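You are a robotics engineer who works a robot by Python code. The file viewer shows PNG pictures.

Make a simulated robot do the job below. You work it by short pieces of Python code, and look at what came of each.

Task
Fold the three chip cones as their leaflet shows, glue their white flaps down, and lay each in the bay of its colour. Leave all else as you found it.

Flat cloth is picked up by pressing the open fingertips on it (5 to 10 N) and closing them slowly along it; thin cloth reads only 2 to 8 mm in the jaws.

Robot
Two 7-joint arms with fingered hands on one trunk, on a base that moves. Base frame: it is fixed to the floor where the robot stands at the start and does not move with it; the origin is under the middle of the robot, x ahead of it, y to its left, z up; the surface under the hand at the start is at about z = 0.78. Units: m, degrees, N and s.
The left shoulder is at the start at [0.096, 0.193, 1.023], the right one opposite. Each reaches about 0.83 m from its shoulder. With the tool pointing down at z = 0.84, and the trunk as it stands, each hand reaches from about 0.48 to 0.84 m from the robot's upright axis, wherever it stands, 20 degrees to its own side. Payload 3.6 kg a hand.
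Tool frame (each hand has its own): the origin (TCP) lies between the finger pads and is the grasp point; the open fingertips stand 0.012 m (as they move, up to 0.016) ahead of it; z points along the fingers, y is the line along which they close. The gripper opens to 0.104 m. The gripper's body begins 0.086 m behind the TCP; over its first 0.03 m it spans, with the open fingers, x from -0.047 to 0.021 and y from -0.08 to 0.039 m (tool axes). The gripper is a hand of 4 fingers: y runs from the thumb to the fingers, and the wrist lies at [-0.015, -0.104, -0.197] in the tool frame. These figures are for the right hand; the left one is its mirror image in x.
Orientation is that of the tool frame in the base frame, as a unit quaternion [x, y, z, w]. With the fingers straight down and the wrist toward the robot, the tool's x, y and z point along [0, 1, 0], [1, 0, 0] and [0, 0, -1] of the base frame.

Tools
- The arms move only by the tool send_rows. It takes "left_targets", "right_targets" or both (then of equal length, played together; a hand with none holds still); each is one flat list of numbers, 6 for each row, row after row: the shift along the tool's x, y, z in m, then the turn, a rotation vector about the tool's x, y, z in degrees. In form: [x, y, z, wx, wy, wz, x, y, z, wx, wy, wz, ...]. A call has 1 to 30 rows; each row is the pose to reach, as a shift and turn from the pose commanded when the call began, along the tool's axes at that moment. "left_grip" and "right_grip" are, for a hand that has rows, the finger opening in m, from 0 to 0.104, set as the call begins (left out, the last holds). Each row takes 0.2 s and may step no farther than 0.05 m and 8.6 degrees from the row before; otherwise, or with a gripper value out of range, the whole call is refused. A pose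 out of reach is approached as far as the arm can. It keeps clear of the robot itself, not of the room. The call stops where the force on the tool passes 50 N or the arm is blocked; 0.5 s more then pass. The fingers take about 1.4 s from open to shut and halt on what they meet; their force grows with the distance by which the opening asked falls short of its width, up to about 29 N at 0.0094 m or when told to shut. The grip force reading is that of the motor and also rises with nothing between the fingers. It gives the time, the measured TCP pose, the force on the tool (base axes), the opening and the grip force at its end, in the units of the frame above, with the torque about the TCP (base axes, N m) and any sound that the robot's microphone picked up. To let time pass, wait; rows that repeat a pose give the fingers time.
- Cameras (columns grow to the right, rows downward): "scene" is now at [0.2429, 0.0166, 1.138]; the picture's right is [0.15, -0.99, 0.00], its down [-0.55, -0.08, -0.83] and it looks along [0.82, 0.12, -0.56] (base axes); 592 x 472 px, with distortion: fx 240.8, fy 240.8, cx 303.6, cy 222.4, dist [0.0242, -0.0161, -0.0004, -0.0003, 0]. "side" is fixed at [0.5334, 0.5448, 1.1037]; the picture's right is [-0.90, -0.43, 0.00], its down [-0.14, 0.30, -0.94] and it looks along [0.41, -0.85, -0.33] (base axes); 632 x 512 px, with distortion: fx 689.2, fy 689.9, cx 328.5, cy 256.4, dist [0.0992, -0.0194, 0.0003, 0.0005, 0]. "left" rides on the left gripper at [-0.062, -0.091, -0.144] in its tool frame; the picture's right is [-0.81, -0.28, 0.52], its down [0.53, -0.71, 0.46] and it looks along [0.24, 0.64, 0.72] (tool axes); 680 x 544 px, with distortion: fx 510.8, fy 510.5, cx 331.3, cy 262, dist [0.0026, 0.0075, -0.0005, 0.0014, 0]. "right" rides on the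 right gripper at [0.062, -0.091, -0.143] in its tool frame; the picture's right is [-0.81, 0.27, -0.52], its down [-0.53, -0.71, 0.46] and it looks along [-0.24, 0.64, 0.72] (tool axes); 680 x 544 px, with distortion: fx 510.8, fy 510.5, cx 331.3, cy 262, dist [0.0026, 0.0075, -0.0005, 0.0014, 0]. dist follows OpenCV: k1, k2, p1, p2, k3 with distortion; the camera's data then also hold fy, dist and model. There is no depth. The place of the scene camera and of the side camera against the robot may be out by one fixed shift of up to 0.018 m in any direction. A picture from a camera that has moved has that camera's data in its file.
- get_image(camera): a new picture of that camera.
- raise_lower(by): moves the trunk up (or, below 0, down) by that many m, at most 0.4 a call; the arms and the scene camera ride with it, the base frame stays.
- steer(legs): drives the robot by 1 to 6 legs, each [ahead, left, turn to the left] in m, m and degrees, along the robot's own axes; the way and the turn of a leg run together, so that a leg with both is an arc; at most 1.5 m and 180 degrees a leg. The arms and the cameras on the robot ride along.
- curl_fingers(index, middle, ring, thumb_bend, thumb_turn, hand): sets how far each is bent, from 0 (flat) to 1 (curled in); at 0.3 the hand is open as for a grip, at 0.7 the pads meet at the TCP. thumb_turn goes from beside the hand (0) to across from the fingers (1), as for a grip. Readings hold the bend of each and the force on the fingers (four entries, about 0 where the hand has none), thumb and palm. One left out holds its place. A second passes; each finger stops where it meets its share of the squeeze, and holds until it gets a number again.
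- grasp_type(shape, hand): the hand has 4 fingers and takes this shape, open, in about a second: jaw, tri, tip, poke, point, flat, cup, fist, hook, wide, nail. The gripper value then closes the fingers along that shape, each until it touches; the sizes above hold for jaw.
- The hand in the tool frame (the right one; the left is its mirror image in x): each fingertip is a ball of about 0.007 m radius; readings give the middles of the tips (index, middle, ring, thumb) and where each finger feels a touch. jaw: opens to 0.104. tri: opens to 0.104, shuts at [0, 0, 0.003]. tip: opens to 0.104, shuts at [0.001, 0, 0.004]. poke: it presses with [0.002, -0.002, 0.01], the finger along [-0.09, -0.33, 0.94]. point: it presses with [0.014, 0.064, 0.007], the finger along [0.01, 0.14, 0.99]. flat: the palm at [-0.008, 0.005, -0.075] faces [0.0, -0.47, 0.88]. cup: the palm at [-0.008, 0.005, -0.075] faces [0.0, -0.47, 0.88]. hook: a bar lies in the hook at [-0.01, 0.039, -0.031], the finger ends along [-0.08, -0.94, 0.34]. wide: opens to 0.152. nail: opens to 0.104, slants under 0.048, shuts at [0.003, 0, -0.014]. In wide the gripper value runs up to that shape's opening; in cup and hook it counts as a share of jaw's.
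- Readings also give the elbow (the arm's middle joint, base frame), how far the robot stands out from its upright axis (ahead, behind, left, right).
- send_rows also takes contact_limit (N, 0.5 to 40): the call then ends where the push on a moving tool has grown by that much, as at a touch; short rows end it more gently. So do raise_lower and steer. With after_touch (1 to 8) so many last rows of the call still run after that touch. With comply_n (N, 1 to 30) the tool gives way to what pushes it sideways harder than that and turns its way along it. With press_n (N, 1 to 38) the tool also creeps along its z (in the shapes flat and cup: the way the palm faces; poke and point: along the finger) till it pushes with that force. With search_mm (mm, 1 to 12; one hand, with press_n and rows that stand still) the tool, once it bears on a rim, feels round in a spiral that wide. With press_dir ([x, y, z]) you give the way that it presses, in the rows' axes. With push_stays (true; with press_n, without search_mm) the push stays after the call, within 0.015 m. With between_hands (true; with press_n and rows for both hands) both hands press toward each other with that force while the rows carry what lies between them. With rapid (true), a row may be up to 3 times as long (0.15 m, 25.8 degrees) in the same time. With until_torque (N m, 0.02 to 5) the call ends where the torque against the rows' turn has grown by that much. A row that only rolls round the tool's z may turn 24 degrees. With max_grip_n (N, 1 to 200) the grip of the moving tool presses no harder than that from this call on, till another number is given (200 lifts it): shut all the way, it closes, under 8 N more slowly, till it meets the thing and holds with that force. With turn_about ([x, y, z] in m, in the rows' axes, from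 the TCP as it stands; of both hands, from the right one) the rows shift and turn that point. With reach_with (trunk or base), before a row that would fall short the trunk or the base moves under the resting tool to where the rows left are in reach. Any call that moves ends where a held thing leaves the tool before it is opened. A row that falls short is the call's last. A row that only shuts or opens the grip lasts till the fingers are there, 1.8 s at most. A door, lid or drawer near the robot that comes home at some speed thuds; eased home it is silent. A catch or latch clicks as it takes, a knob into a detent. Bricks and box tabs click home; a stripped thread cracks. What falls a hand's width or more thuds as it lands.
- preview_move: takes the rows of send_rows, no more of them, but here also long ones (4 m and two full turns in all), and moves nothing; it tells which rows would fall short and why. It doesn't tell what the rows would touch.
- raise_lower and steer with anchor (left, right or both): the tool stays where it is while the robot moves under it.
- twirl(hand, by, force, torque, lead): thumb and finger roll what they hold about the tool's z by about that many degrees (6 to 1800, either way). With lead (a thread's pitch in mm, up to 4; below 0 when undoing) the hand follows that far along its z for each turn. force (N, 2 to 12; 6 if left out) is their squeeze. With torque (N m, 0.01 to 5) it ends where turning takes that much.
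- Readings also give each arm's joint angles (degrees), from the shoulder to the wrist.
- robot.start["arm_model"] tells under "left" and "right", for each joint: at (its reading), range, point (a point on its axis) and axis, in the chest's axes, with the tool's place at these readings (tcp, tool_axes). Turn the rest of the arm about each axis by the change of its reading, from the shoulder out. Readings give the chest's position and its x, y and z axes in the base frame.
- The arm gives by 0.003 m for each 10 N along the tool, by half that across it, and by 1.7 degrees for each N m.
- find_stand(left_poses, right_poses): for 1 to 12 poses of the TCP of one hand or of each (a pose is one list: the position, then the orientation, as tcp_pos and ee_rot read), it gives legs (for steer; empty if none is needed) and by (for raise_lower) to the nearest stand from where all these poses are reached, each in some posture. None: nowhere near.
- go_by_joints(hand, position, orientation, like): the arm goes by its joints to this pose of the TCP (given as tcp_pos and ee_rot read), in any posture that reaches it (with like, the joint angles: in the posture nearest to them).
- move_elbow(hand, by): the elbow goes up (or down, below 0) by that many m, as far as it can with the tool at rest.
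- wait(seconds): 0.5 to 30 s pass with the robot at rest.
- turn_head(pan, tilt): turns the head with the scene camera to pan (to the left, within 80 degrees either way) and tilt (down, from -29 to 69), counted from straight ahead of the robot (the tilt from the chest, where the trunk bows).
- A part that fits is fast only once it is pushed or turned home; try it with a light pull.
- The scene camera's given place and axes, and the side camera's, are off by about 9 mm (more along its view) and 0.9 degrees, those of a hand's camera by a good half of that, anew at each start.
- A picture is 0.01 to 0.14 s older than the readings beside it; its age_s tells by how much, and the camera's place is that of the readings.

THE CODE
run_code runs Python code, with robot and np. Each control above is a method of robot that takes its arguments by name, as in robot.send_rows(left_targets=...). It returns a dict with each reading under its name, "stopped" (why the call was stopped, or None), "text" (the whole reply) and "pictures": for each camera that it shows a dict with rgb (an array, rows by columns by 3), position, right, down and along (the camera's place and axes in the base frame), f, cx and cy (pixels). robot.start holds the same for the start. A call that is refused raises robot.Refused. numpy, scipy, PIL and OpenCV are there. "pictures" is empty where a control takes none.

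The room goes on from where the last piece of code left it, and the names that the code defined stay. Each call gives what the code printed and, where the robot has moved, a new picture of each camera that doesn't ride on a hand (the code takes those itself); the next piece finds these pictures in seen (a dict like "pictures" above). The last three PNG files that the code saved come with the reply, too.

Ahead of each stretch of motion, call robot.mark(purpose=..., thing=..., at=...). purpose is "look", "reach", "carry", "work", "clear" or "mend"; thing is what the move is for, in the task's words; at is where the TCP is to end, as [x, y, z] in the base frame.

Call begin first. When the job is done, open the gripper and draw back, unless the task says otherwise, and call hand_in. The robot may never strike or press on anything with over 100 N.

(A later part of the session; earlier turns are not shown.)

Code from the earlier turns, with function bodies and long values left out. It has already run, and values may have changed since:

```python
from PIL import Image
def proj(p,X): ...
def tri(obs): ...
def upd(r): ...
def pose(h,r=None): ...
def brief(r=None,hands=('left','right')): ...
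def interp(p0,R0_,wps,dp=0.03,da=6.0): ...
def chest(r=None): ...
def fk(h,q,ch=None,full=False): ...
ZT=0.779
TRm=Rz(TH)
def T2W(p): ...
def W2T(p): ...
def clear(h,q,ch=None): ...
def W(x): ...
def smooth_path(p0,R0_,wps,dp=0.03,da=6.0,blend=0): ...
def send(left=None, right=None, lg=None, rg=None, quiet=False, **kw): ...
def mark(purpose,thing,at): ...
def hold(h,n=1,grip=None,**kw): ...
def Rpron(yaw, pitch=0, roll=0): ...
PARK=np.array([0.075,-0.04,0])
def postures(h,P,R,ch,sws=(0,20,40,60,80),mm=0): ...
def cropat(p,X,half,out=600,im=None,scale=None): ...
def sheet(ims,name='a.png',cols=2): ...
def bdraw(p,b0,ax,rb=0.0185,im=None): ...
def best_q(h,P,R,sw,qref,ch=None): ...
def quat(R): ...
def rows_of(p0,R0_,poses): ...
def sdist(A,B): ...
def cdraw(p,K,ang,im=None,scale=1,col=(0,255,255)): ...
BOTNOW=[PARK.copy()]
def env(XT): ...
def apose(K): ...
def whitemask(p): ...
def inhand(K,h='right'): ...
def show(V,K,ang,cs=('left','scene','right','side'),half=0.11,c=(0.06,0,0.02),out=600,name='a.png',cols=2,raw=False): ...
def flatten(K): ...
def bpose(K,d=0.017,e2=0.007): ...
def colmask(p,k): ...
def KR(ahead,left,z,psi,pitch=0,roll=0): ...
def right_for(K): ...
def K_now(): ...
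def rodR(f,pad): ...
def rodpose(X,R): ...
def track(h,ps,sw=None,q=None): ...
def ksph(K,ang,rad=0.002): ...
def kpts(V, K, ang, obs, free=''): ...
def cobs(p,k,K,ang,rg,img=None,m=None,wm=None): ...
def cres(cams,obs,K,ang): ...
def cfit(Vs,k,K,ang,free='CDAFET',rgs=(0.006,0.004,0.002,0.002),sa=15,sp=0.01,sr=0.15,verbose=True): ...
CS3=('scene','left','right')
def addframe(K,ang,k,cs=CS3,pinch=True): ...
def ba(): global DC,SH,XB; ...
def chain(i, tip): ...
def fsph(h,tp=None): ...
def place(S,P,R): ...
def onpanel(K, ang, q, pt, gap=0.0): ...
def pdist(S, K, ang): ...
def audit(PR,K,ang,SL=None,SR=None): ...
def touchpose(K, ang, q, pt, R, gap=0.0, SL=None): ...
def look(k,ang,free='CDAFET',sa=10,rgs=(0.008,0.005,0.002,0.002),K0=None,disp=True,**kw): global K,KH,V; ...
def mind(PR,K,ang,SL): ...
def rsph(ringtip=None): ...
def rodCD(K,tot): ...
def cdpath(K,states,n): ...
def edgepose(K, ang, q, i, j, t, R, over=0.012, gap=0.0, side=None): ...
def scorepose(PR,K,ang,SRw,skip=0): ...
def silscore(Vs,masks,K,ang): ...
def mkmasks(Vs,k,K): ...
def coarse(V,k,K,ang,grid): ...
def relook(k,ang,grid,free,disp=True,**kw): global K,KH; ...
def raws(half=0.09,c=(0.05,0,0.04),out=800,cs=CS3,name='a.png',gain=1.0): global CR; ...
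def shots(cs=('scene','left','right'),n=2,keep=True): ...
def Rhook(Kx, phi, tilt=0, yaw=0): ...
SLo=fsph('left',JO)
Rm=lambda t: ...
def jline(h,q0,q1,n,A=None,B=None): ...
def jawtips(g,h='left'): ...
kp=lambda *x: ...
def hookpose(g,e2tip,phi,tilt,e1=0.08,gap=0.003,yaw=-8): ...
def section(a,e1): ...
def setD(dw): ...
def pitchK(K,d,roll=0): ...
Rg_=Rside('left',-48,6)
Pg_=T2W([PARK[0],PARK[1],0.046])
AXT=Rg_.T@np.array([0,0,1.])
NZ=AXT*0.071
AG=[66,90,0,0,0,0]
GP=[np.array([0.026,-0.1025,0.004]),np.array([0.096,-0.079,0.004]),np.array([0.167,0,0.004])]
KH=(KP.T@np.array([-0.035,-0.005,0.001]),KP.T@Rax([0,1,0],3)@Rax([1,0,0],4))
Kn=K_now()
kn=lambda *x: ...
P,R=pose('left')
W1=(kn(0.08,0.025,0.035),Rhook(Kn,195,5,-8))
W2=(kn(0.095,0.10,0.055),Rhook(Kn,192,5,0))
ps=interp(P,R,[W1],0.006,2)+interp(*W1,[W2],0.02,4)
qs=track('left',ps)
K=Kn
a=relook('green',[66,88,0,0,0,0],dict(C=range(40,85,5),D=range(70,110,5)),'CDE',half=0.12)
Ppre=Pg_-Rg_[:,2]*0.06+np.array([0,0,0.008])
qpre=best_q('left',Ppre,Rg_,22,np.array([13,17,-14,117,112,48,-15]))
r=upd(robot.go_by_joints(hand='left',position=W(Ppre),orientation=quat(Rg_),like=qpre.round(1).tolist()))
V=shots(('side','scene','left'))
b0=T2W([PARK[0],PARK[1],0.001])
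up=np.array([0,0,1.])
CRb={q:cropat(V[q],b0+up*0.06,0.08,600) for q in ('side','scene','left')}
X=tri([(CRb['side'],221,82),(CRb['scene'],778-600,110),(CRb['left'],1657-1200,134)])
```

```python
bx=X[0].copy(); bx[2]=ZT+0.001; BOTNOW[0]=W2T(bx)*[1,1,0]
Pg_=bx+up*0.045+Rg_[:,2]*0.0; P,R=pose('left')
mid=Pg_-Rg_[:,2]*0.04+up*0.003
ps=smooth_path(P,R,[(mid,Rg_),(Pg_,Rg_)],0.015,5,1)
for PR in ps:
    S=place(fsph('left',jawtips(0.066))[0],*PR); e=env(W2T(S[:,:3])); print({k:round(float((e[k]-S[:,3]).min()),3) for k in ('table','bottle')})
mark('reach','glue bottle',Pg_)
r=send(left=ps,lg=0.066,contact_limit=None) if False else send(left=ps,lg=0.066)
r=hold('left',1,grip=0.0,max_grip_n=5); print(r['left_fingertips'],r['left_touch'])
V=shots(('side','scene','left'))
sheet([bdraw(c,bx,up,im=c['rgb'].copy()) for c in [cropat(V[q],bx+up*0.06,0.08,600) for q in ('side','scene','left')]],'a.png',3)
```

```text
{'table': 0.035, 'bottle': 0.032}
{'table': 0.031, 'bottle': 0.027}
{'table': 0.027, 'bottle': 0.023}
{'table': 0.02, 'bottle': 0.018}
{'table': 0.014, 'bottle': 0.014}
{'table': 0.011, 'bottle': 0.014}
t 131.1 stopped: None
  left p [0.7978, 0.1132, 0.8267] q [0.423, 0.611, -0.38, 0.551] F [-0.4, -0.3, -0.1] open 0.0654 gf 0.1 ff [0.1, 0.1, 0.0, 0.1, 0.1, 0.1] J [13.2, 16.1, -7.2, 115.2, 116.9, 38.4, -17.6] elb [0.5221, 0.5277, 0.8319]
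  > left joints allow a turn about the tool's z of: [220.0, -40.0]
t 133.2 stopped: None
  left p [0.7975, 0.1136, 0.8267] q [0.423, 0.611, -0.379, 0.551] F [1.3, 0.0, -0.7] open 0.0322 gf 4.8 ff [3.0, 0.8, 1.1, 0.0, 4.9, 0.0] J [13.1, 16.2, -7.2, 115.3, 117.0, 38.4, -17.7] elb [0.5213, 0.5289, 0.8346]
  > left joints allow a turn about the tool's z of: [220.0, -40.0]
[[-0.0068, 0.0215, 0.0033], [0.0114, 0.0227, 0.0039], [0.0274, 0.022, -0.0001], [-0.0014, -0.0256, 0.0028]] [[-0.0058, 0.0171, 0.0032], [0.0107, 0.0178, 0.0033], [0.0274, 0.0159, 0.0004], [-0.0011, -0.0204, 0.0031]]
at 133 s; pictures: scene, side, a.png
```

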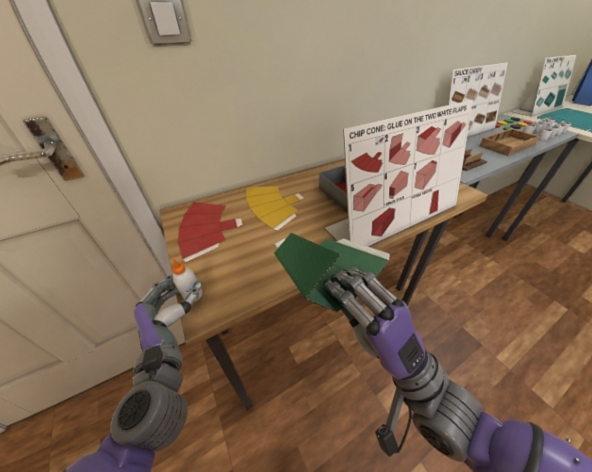

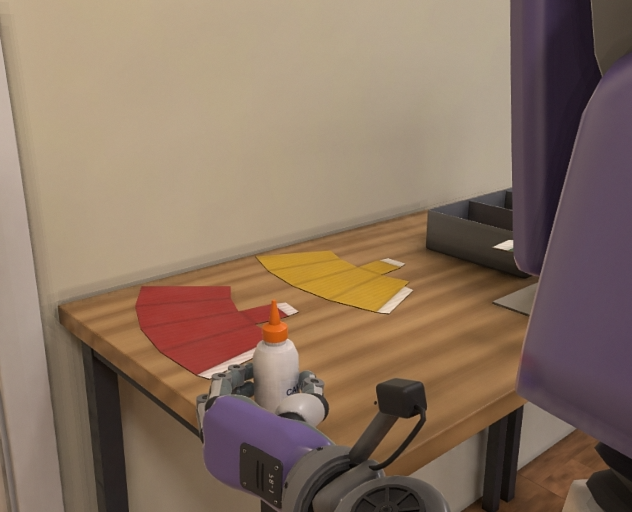

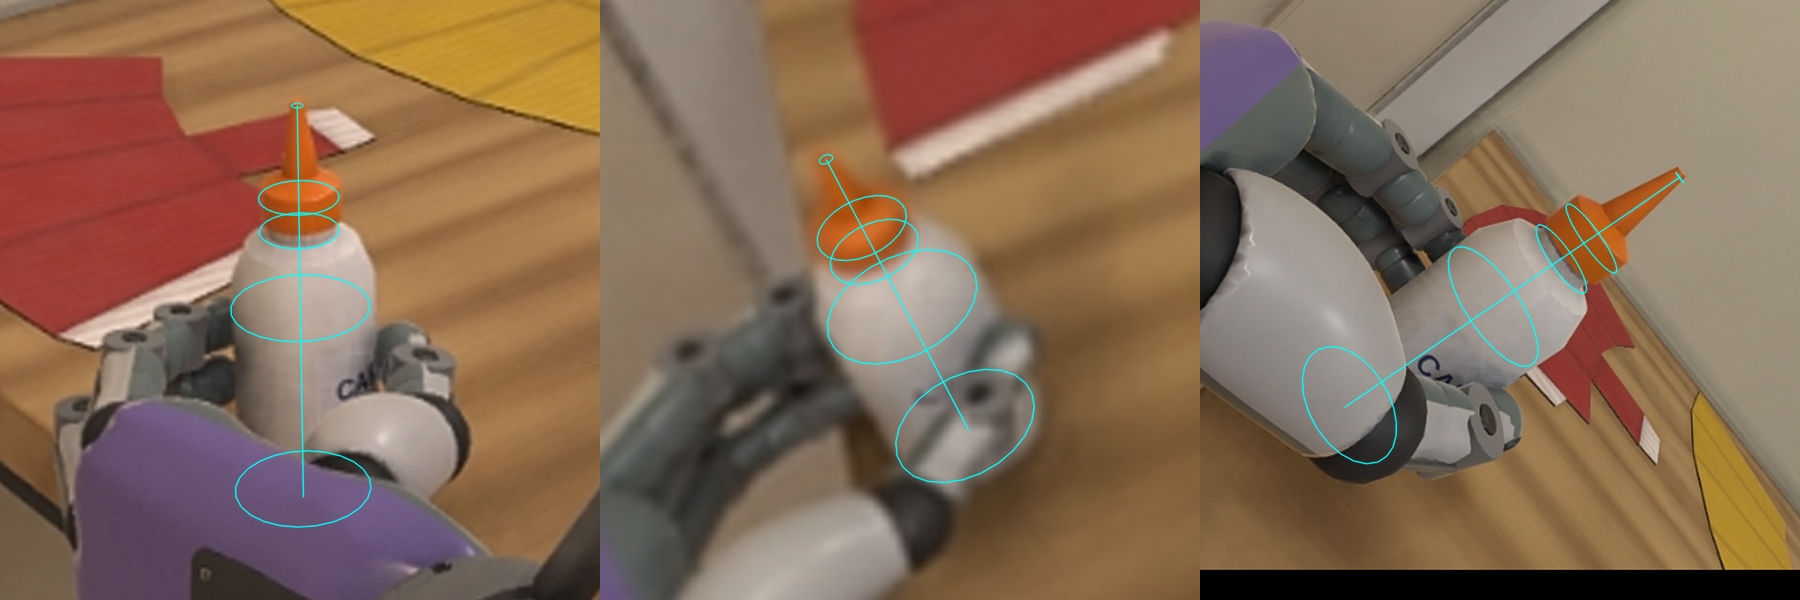

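```python
KG=KR(0.42,-0.06,0.925,65,0,-6); PRr=right_for(KG)
ps=smooth_path(*pose('right'),[PRr],0.02,5); tr=track('right',ps); print(len(ps),tr[-1],clear('right',tr[-1][0]))
mark('carry','green chip cone',PRr[0])
r=send(right=ps,max_grip_n=28); print(r['right_fingertips'],r['left_finger forces'])
V=shots(CS3); K=K_now(); a=relook('green',a,dict(C=range(45,56,5)),'CDE',half=0.12)
AXT=pose('left')[1].T@up; NZ=pose('left')[1].T@(X[0]-pose('left')[0]); print(AXT,NZ)
```

```text
6 (array([ 57.8114,  41.0961, -61.6509,  88.5309,  14.3236,  71.9212,  13.1744]), np.float64(5.267287544049134e-06)) {'table': 0.181, 'wall': 0.643, 'leaf': 0.224, 'tray': 0.382, 'leg': 0.293, 'bottle': 0.335}
t 134.9 stopped: None
  right p [0.5067, 0.0136, 0.9197] q [0.313, 0.574, 0.49, 0.576] F [0.2, -0.2, 0.7] open 0.0027 gf 19.7 ff [10.1, 4.6, 1.4, 0.0, 16.3, 0.1] J [57.6, 40.8, -61.1, 88.3, 13.7, 72.0, 13.6] elb [0.0822, 0.006, 0.905]
  > right joints allow a turn about the tool's z of: [150.0, -360.0]
[[0.0055, 0.009, 0.003], [-0.0113, 0.0072, 0.003], [-0.0272, 0.006, -0.0001], [-0.0003, -0.0021, 0.0009]] [2.9, 0.9, 0.7, 0.1, 4.8, 0.1]
Traceback (most recent call last):
  File "code100", line 5, in <module>
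    V=shots(CS3); K=K_now(); a=relook('green',a,dict(C=range(45,56,5)),'CDE',half=0.12)
                               ~~~~~~^^^^^^^^^^^^^^^^^^^^^^^^^^^^^^^^^^^^^^^^^^^^^^^^^^
  File "code71", line 33, in relook
    a=coarse(V,k,K,ang,grid); K,a=cfit([V[c] for c in CS3],k,K,a,free=free,sa=8,rgs=(0.005,0.003,0.002,0.002)); P,R=pose('right'); KH=(R.T@(K[0]-P),R.T@K[1]); print('in hand',inhand(K))
  File "code71", line 25, in coarse
    Vs=[V[c] for c in CS3]; ms=mkmasks(Vs,k,K); import itertools; res=[]
                               ~~~~~~~^^^^^^^^
  File "code71", line 16, in mkmasks
    cv2.circle(roi,tuple((proj(p,c)[0]/2).astype(int).tolist()),int(0.14*p['f']/z/2),1,-1)
    ~~~~~~~~~~^^^^^^^^^^^^^^^^^^^^^^^^^^^^^^^^^^^^^^^^^^^^^^^^^^^^^^^^^^^^^^^^^^^^^^^^^^^^
cv2.error: OpenCV(4.12.0) /io/opencv/modules/imgproc/src/drawing.cpp:1912: error: (-215:Assertion failed) radius >= 0 && thickness <= MAX_THICKNESS && 0 <= shift && shift <= XY_SHIFT in function 'circle'
at 135 s; pictures: scene, side
```

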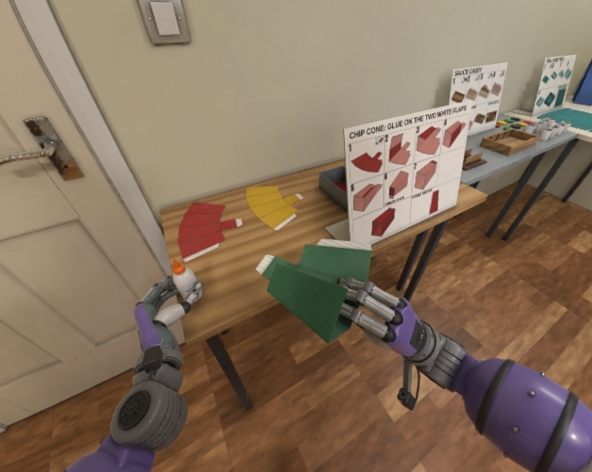

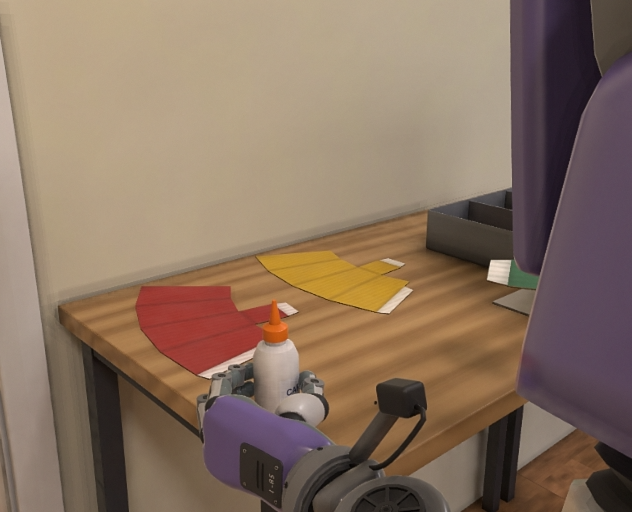

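```python
def sees(p,X,m=-30):
    z=(X-p['position'])@p['along']
    if z<0.06: return False
    u,v=proj(p,X)[0]; h,w=p['rgb'].shape[:2]; return m<u<w-m and m<v<h-m
def see(k,ang,grid=None,free='CDAFET',K0=None,cs=('scene','left','right'),disp=True,new=True,hand='right',sa=8,**kw):
    global V,K,KH,CS3
    if new: V=shots(cs)
    K=K0 or K_now(); c=K[0]+K[1]@np.array([0.06,0,0.02]); old=CS3; CS3=tuple(q for q in cs if sees(V[q],c,-100))
    try:
        a=coarse(V,k,K,np.array(ang,float),grid) if grid else ang
        K,a=cfit([V[q] for q in CS3],k,K,a,free=free,sa=sa,rgs=(0.006,0.004,0.002,0.002))
        if hand=='right': P,R=pose('right'); KH=(R.T@(K[0]-P),R.T@K[1]); print('in hand',inhand(K))
        kw.setdefault('half',0.12)
        if disp: show(V,K,a,cs=CS3,cols=len(CS3) if len(CS3)<4 else 2,out=560 if len(CS3)==3 else 700,**kw)
    finally: CS3=old
    return a
a=see('green',a,free='CDE')
print('cone axes (T)',(TRm.T@K[1]).round(2).T, W2T(K[0]))
P,R=pose('left'); AXT=R.T@up; NZ=R.T@(X[0]-P); print(AXT,NZ)
SB,tagB=fsph('left'); SB=np.r_[SB,[[*(NZ+AXT*(h-0.071)),rr] for h,rr in ((-0.028,0.021),(-0.01,0.02),(0.01,0.02),(0.036,0.012),(0.05,0.007))]]
Sr=place(fsph('right')[0],*pose('right')); res=[]
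for yaw in (-105,-90,-80,-70):
  for beta in (0,10,20):
    for rho in (60,70,80,90):
        Rr_=Rpron(yaw,beta,rho); dn=np.degrees(np.arcsin(-(Rr_@AXT)[2])); cl=9
        for g in GP:
            Pp=K[0]+K[1]@g-Rr_@NZ; S=place(SB[:-1],Pp,Rr_); cl=min(cl,min(v.min() for v in pdist(S,K,a).values()),sdist(S,Sr))
        res.append((round(cl,3),yaw,beta,rho,round(dn),postures('left',Pp,Rr_,chest(),sws=(50,),mm=10)[:1]))
for x in sorted(res,key=lambda x:-x[0]-0.0003*x[4])[:14]: print(x)
```

```text
fit [52, 89] inl 1.0 ang {'C': 48.5, 'D': 98.3, 'A': 0.0, 'F': 0.0, 'E': 0.3, 'T': 0.0} sd [0.3 0.3 0.2 0.6 1.6 0.6]
in hand (array([ 0.0364,  0.0075, -0.0067]), array([ 1.2,  9.7, 10.4]))
cone axes (T) [[ 0.86  0.51 -0.02]
 [-0.5   0.84 -0.18]
 [-0.08  0.17  0.98]] [-0.1643 -0.2542  0.1494]
[-0.9945  0.003  -0.1051] [-0.0699 -0.0004 -0.0083]
(np.float64(0.024), -105, 0, 80, 78, [(50, [71, 39, -30, 81, 145, -88, -160], 12)])
(np.float64(0.019), -105, 0, 90, 84, [(50, [70, 40, -29, 86, -40, 87, 16], 28)])
(np.float64(0.022), -105, 10, 80, 71, [(50, [75, 39, -32, 83, 138, -87, -150], 22)])
(np.float64(0.022), -105, 0, 70, 69, [(50, [71, 37, -32, 76, 149, -89, -155], 15)])
(np.float64(0.02), -105, 10, 70, 64, [(50, [75, 37, -33, 78, 142, -86, -145], 22)])
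(np.float64(0.019), -105, 20, 80, 62, [(50, [80, 38, -35, 84, 132, -87, -140], 28)])
(np.float64(0.019), -90, 20, 80, 62, [(50, [70, 42, -28, 98, 125, -71, -132], 39)])
(np.float64(0.019), -80, 20, 80, 62, [(50, [63, 44, -23, 106, 118, -61, -124], 38)])
(np.float64(0.019), -105, 0, 60, 59, [(50, [71, 35, -33, 71, 154, -89, -150], 10)])
(np.float64(0.015), -90, 10, 80, 71, [(50, [64, 43, -24, 98, 132, -69, -144], 28)])
(np.float64(0.014), -105, 10, 90, 74, [(50, [75, 40, -31, 88, 133, -87, -154], 18)])
(np.float64(0.014), -80, 10, 80, 71, [(50, [56, 45, -19, 107, 126, -58, -138], 34)])
(np.float64(0.013), -90, 10, 90, 74, [(50, [64, 44, -24, 102, 126, -70, -146], 26)])
(np.float64(0.018), -90, 20, 70, 57, [(50, [68, 42, -27, 95, 129, -69, -129], 35)])
at 135 s; pictures: a.png
```

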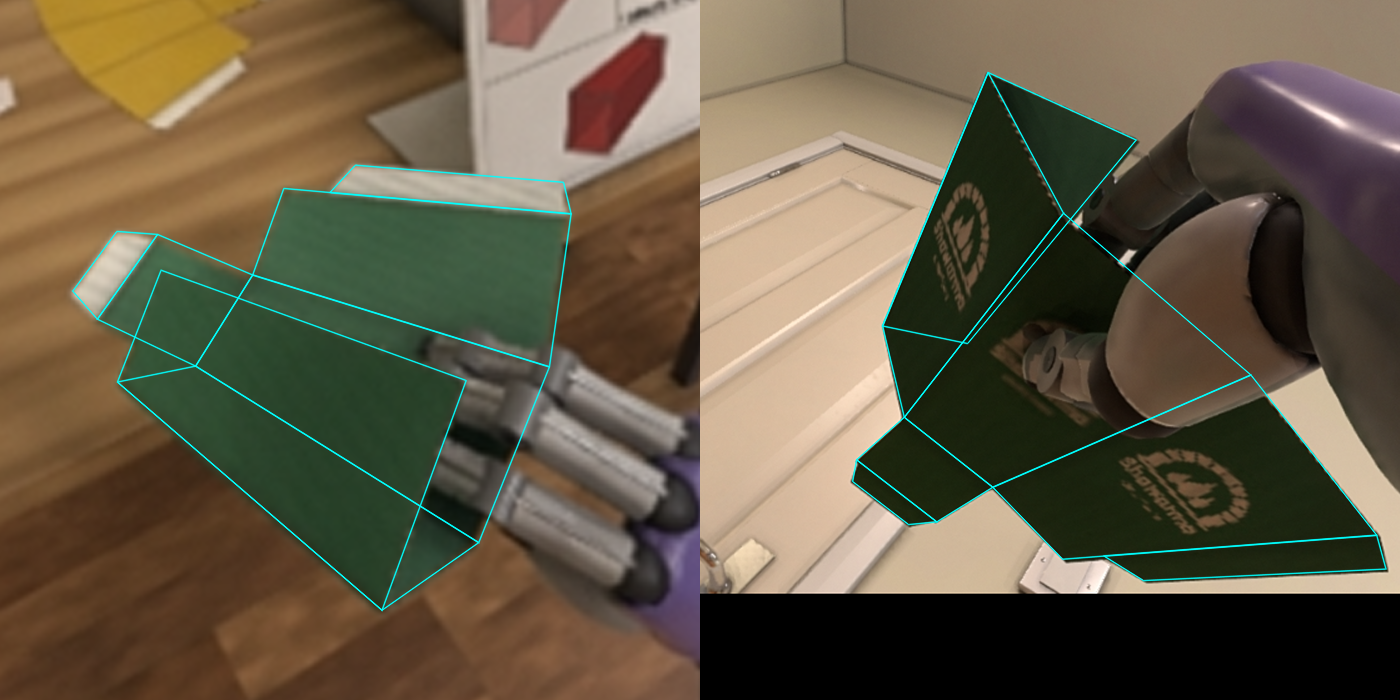

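```python
RGL=Rpron(-95,5,75); nzp=lambda X_,R_:(X_-R_@NZ,R_)
kp=lambda *x:K[0]+K[1]@np.array(x)
def gluepath(hover=0.012):
    P,R=pose('left'); end=nzp(kp(0.030,-0.1012,hover),RGL)
    w=[(P+up*0.05,R),(T2W([0.05,-0.10,0.17]),Rpron(-62,6,-55)),(T2W([0.0,-0.20,0.26]),Rpron(-78,6,5)),(end[0]+up*0.035+TRm@np.array([0.02,0.04,0]),Rpron(-90,5,55)),end]
    return smooth_path(P,R,w,0.03,8,2)
ps=gluepath(); print(len(ps))
for PR,(q,e) in zip(ps,track('left',ps)):
    S=place(SB,*PR); c=clear('left',q); print(W2T(PR[0]).round(3),q.round(),round(e,4),round(min(v.min() for v in pdist(S,K,a).values()),3),round(sdist(S,Sr),3),c['table'],c['leaf'],round(np.degrees(np.arcsin(-(PR[1]@AXT)[2]))))
print(robot.preview_move(left_targets=rows_of(*pose('left'),ps[:30]))['text'])
```

```text
25
[ 0.098 -0.033  0.072] [ 14.  18.  -7. 120. 123.  41. -24.] 0.0 0.131 0.208 0.041 0.37 -90
[ 0.095 -0.038  0.094] [ 14.  20.  -8. 123. 125.  43. -27.] 0.0 0.122 0.206 0.059 0.367 -87
[ 0.089 -0.047  0.112] [ 14.  21.  -9. 125. 123.  42. -29.] 0.0 0.109 0.199 0.071 0.362 -83
[ 0.079 -0.06   0.127] [ 14.  23. -10. 126. 118.  39. -30.] 0.0 0.095 0.191 0.08 0.355 -76
[ 0.07  -0.073  0.141] [ 15.  25. -11. 126. 114.  36. -31.] 0.0 0.08 0.185 0.089 0.349 -69
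[ 0.06  -0.086  0.155] [ 16.  27. -12. 127. 110.  34. -32.] 0.0 0.066 0.179 0.099 0.342 -62
[ 0.051 -0.1    0.169] [ 17.  28. -13. 127. 105.  30. -32.] 0.0 0.055 0.175 0.105 0.336 -55
[ 0.044 -0.112  0.181] [ 18.  30. -14. 126.  98.  27. -30.] 0.0 0.046 0.169 0.108 0.328 -48
[ 0.038 -0.125  0.192] [ 21.  31. -15. 125.  89.  24. -25.] 0.0001 0.039 0.162 0.102 0.321 -40
[ 0.031 -0.138  0.204] [ 24.  34. -17. 123.  80.  24. -19.] 0.0 0.036 0.155 0.098 0.313 -33
[ 0.025 -0.15   0.215] [ 28.  38. -21. 122.  73.  25. -15.] 0.0 0.037 0.145 0.095 0.305 -25
[ 0.019 -0.162  0.226] [ 33.  42. -25. 121.  67.  25. -11.] 0.0 0.038 0.137 0.096 0.297 -18
[ 0.013 -0.175  0.238] [ 38.  46. -29. 120.  61.  25.  -9.] 0.0 0.043 0.13 0.101 0.288 -11
[ 0.006 -0.188  0.248] [ 45.  49. -33. 118.  56.  25.  -6.] 0.0 0.049 0.124 0.11 0.279 -3
[-0.    -0.201  0.257] [ 52.  51. -39. 117.  50.  26.  -2.] 0.0 0.054 0.117 0.119 0.269 4
[-0.008 -0.214  0.262] [ 59.  52. -45. 114.  43.  27.   1.] 0.0 0.052 0.109 0.127 0.258 11
[-0.015 -0.228  0.266] [ 66.  52. -51. 112.  36.  29.   3.] 0.0 0.051 0.1 0.134 0.245 18
[-0.022 -0.242  0.269] [ 72.  51. -56. 109.  30.  31.   6.] 0.0 0.05 0.093 0.142 0.232 26
[-0.03  -0.256  0.272] [ 78.  50. -61. 106.  24.  33.   8.] 0.0 0.043 0.087 0.142 0.219 33
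[-0.037 -0.27   0.275] [ 84.  49. -65. 103.  18.  35.  10.] 0.0 0.03 0.084 0.143 0.207 40
[-0.045 -0.284  0.277] [ 90.  47. -69. 101.  12.  36.  11.] 0.0 0.021 0.082 0.148 0.194 46
[-0.052 -0.298  0.275] [ 94.  44. -73.  98.   7.  39.  11.] 0.0 0.017 0.081 0.151 0.181 53
[-0.059 -0.311  0.268] [ 98.  42. -76.  94.   3.  41.  11.] 0.0 0.015 0.078 0.15 0.168 60
[-0.065 -0.325  0.257] [100.  39. -78.  91.  -2.  44.   9.] 0.0 0.01 0.078 0.147 0.155 66
[-0.072 -0.338  0.246] [102.  36. -80.  87.  -6.  46.   7.] 0.0 0.013 0.072 0.145 0.143 71
every row is in reach
left fingertips at the last pose, as now bent (base frame): [[0.506, -0.104, 1.025], [0.508, -0.107, 1.042], [0.514, -0.107, 1.058], [0.549, -0.123, 1.018]]
at 135 s; pictures: scene, side
```

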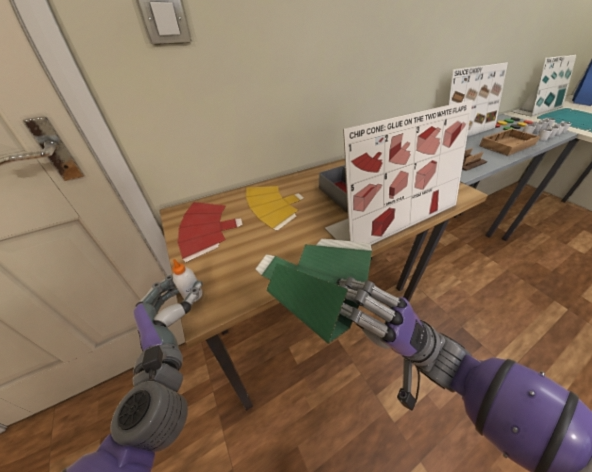

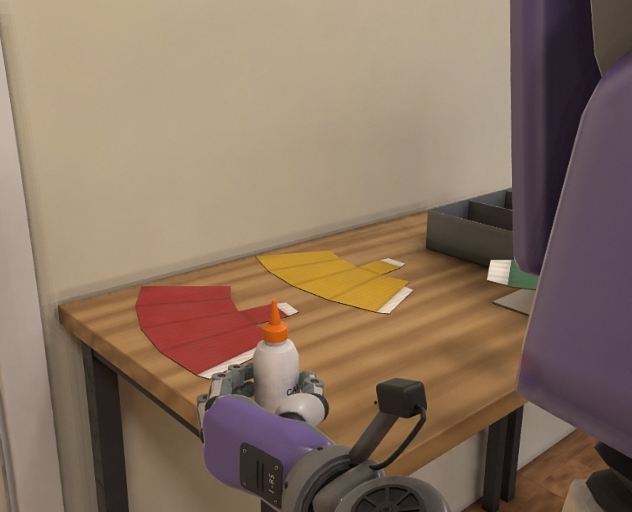

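```python
def gluepath(hover=0.012):
    P,R=pose('left'); end=nzp(kp(0.030,-0.1012,hover),RGL)
    w=[(P+up*0.05,R),(T2W([0.05,-0.10,0.17]),Rpron(-62,6,-55)),(T2W([0.0,-0.21,0.265]),Rpron(-78,6,5)),(end[0]+up*0.042+TRm@np.array([0.022,0.025,0]),Rpron(-90,5,55)),end]
    return smooth_path(P,R,w,0.03,8,2)
ps=gluepath(0.014); BOTNOW[0]=None
mark('carry','glue bottle',ps[-1][0])
r=send(left=ps); print(r['left_fingertips'])
a=see('green',a,free='CD',disp=False)
P,R=pose('left'); tipw=P+R@NZ; print('nozzle in K',(tipw-K[0])@K[1])
CRb={q:cropat(V[q],tipw+up*0.01,0.05,600) for q in ('scene','left','right')}
sheet([bdraw(c,tipw-R@AXT*0.116,R@AXT,im=cdraw(c,K,a)) for c in CRb.values()],'a.png',3)
Image.fromarray(V['left']['rgb']).save('b.png')
```

```text
t 140.5 stopped: None
  left p [0.5259, -0.1104, 1.027] q [0.468, -0.566, 0.284, 0.617] F [-0.2, 0.5, 0.7] open 0.0334 gf 5.1 ff [2.7, 1.3, 0.8, 0.1, 5.1, 0.1] J [104.0, 36.2, -82.3, 87.8, -3.1, 45.1, 5.2] elb [0.7622, 0.3058, 1.0537]
  > left joints allow a turn about the tool's z of: [100.0, -130.0]
[[-0.006, 0.0213, 0.0043], [0.0115, 0.0218, 0.0028], [0.0274, 0.022, -0.0001], [0.0007, -0.0261, 0.003]]
fit [54, 87] inl 1.0 ang {'C': 49.0, 'D': 98.4, 'A': 0.0, 'F': 0.0, 'E': 0.3, 'T': 0.0} sd [0.3 0.2 0.2 0.7 1.7]
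in hand (array([ 0.0359,  0.0057, -0.0069]), array([2.1, 9.6, 9.1]))
nozzle in K [ 0.0257 -0.1048  0.0116]
at 141 s; pictures: scene, side, a.png, b.png
```

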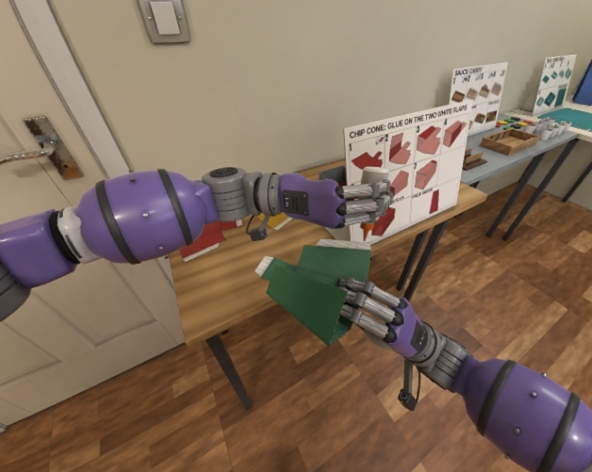

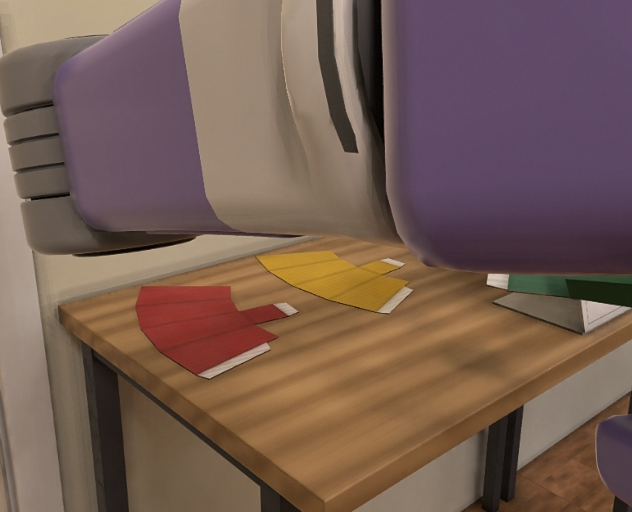

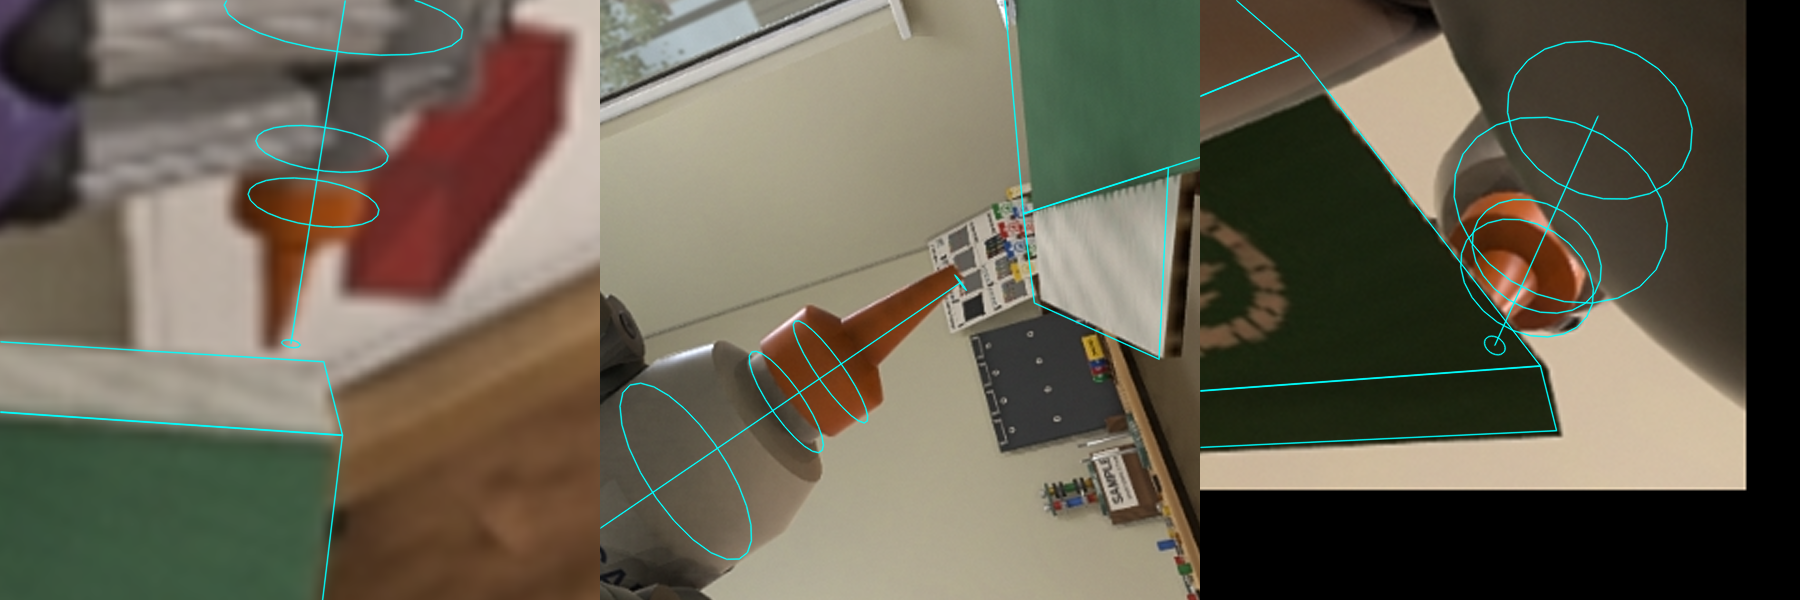

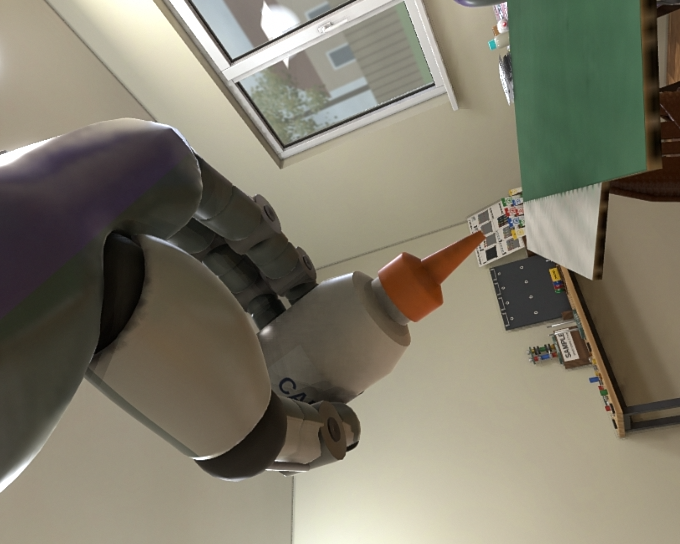

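```python
Xn,e=tri([(CRb['scene'],272,347),(CRb['left'],356,272)]); print((Xn-K[0])@K[1],e)
NZ=R.T@(Xn-P)
Fc=lambda t,h:kp(*(np.array([0.01755,-0.1048])*(1-t)+np.array([0.10285,-0.0771])*t),h)
def nozview(name='a.png',half=0.035,cs=('scene','left')):
    global V,CRb
    V=shots(('scene','left','right')); P,R=pose('left'); t=P+R@NZ
    CRb={q:cropat(V[q],t,half,800) for q in cs}; sheet(list(CRb.values()),name,len(cs))
PR=nzp(Fc(0.1,0.0035),RGL); mark('work','glue bottle',PR[0])
r=send(left=interp(*pose('left'),[PR],0.006,3))
r=hold('left',4,max_grip_n=10); print(r['left_fingertips'])
nozview()
```

```text
[ 0.0281 -0.1023  0.0123] [np.float64(0.0002), np.float64(0.0002)]
t 141.2 stopped: None
  left p [0.5252, -0.1112, 1.0201] q [0.469, -0.57, 0.277, 0.616] F [-0.2, -0.3, -0.9] open 0.0334 gf 4.8 ff [2.6, 1.2, 0.8, 0.1, 4.7, 0.0] J [103.6, 35.4, -82.8, 86.5, -3.4, 45.9, 5.3] elb [0.7619, 0.3022, 1.0515]
  > left joints allow a turn about the tool's z of: [100.0, -130.0]
t 142.1 stopped: None
  left p [0.5255, -0.1112, 1.0203] q [0.469, -0.57, 0.277, 0.615] F [-0.3, 0.0, -0.1] open 0.0332 gf 9.2 ff [4.9, 2.5, 1.5, 0.0, 9.4, 0.1] J [103.6, 35.4, -82.8, 86.5, -3.4, 45.9, 5.3] elb [0.7622, 0.3037, 1.0522]
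  > left joints allow a turn about the tool's z of: [100.0, -130.0]
[[-0.006, 0.0213, 0.0043], [0.0097, 0.0223, 0.0027], [0.028, 0.0218, -0.0006], [-0.0016, -0.026, 0.0029]]
at 142 s; pictures: scene, side, a.png
```

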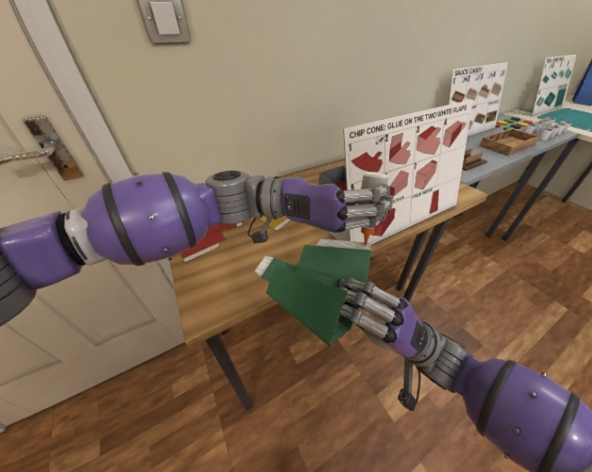

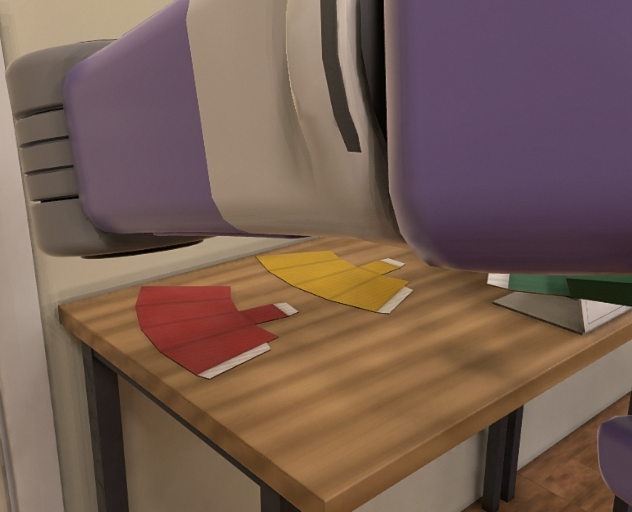

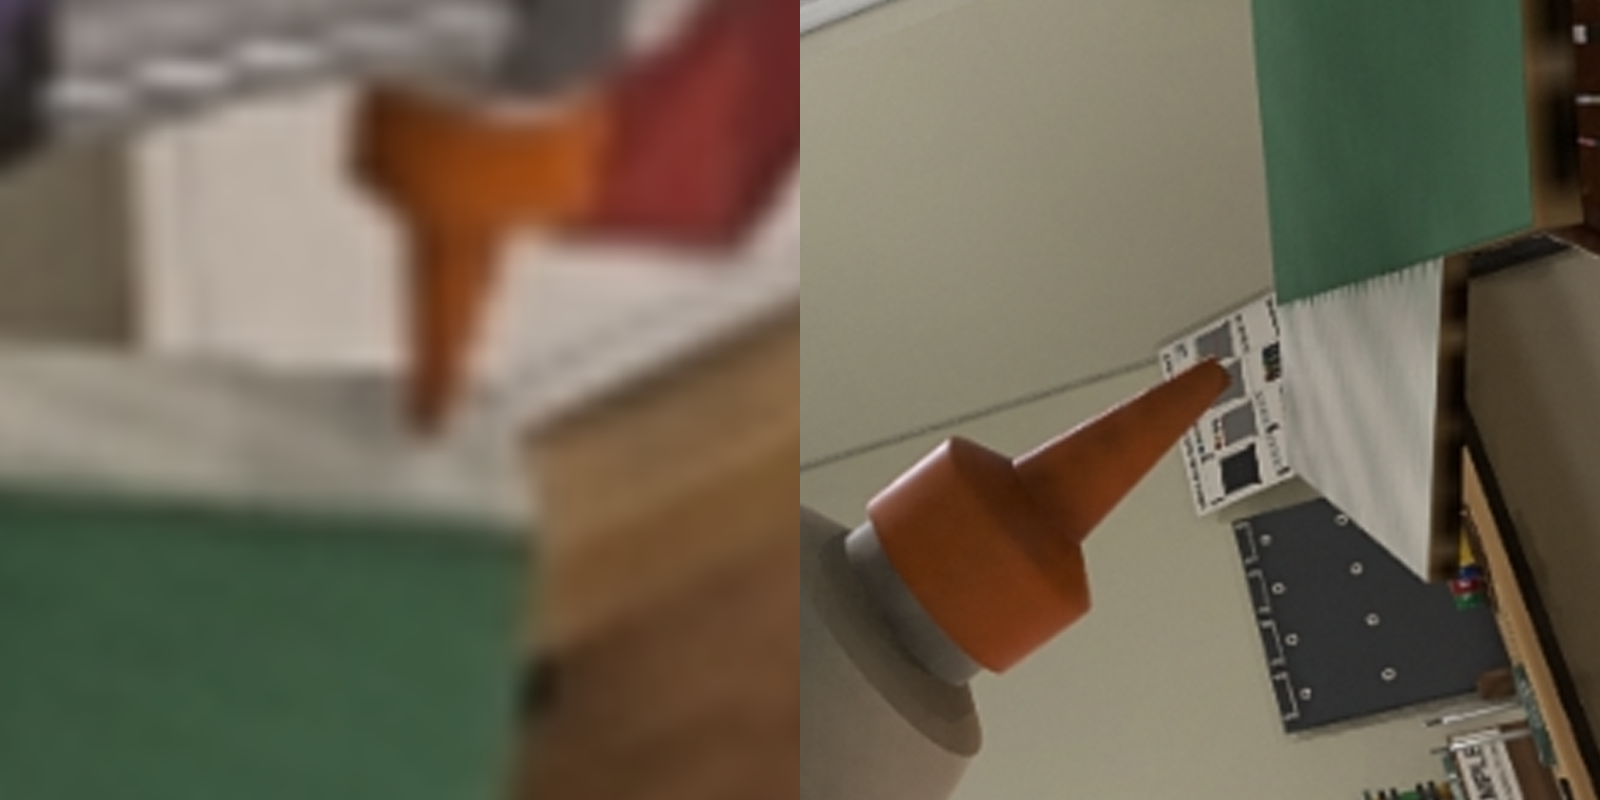

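```python
PR=nzp(Fc(0.11,0.0015),RGL)
r=send(left=[PR]*5,max_grip_n=16); print(r['left_fingertips'])
nozview()
```

```text
t 143.2 stopped: None
  left p [0.5239, -0.1143, 1.0153] q [0.469, -0.57, 0.277, 0.615] F [-0.7, 0.1, -0.7] open 0.0311 gf 16.2 ff [8.1, 3.6, 2.5, 0.1, 14.7, 0.0] J [103.2, 34.9, -82.8, 85.8, -3.5, 46.1, 4.9] elb [0.7627, 0.2981, 1.0452]
  > left joints allow a turn about the tool's z of: [100.0, -130.0]
[[-0.005, 0.0211, 0.0038], [0.0097, 0.0223, 0.0027], [0.028, 0.0218, -0.0006], [-0.0009, -0.0253, 0.003]]
at 143 s; pictures: scene, side, a.png
```

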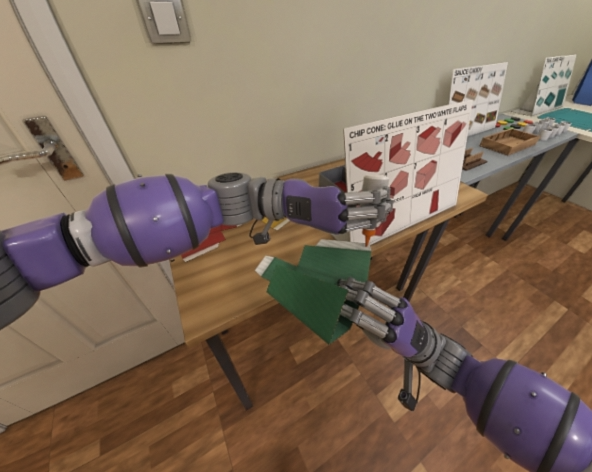

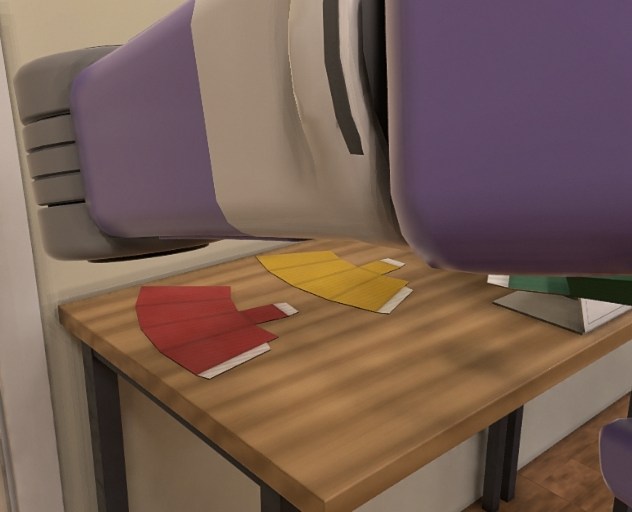

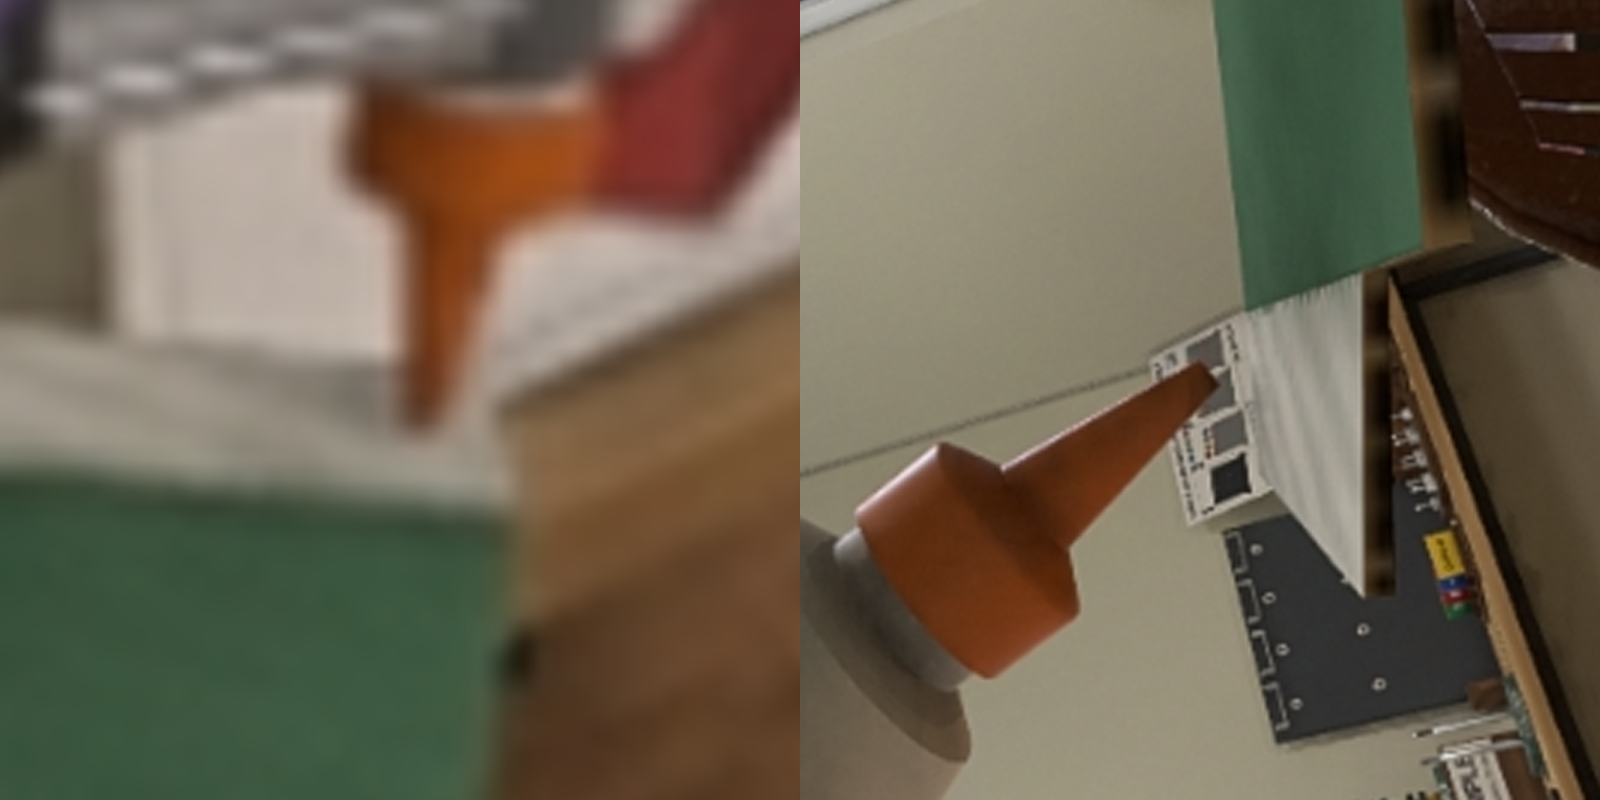

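```python
PR=nzp(Fc(0.16,0.0015),RGL)
r=send(left=[PR]*5,max_grip_n=24); print(r['left_fingertips'])
nozview()
```

```text
t 144.3 stopped: None
  left p [0.5281, -0.11, 1.0166] q [0.469, -0.569, 0.283, 0.613] F [-0.4, -0.6, -0.7] open 0.0279 gf 24.7 ff [12.9, 6.4, 3.6, 0.1, 23.3, 0.0] J [103.0, 35.9, -82.5, 86.7, -3.7, 45.8, 4.6] elb [0.7634, 0.3084, 1.0484]
  > left joints allow a turn about the tool's z of: [100.0, -130.0]
[[-0.0069, 0.0197, 0.0044], [0.011, 0.0209, 0.0031], [0.0265, 0.0207, 0.0002], [-0.0009, -0.0253, 0.003]]
at 144 s; pictures: scene, side, a.png
```

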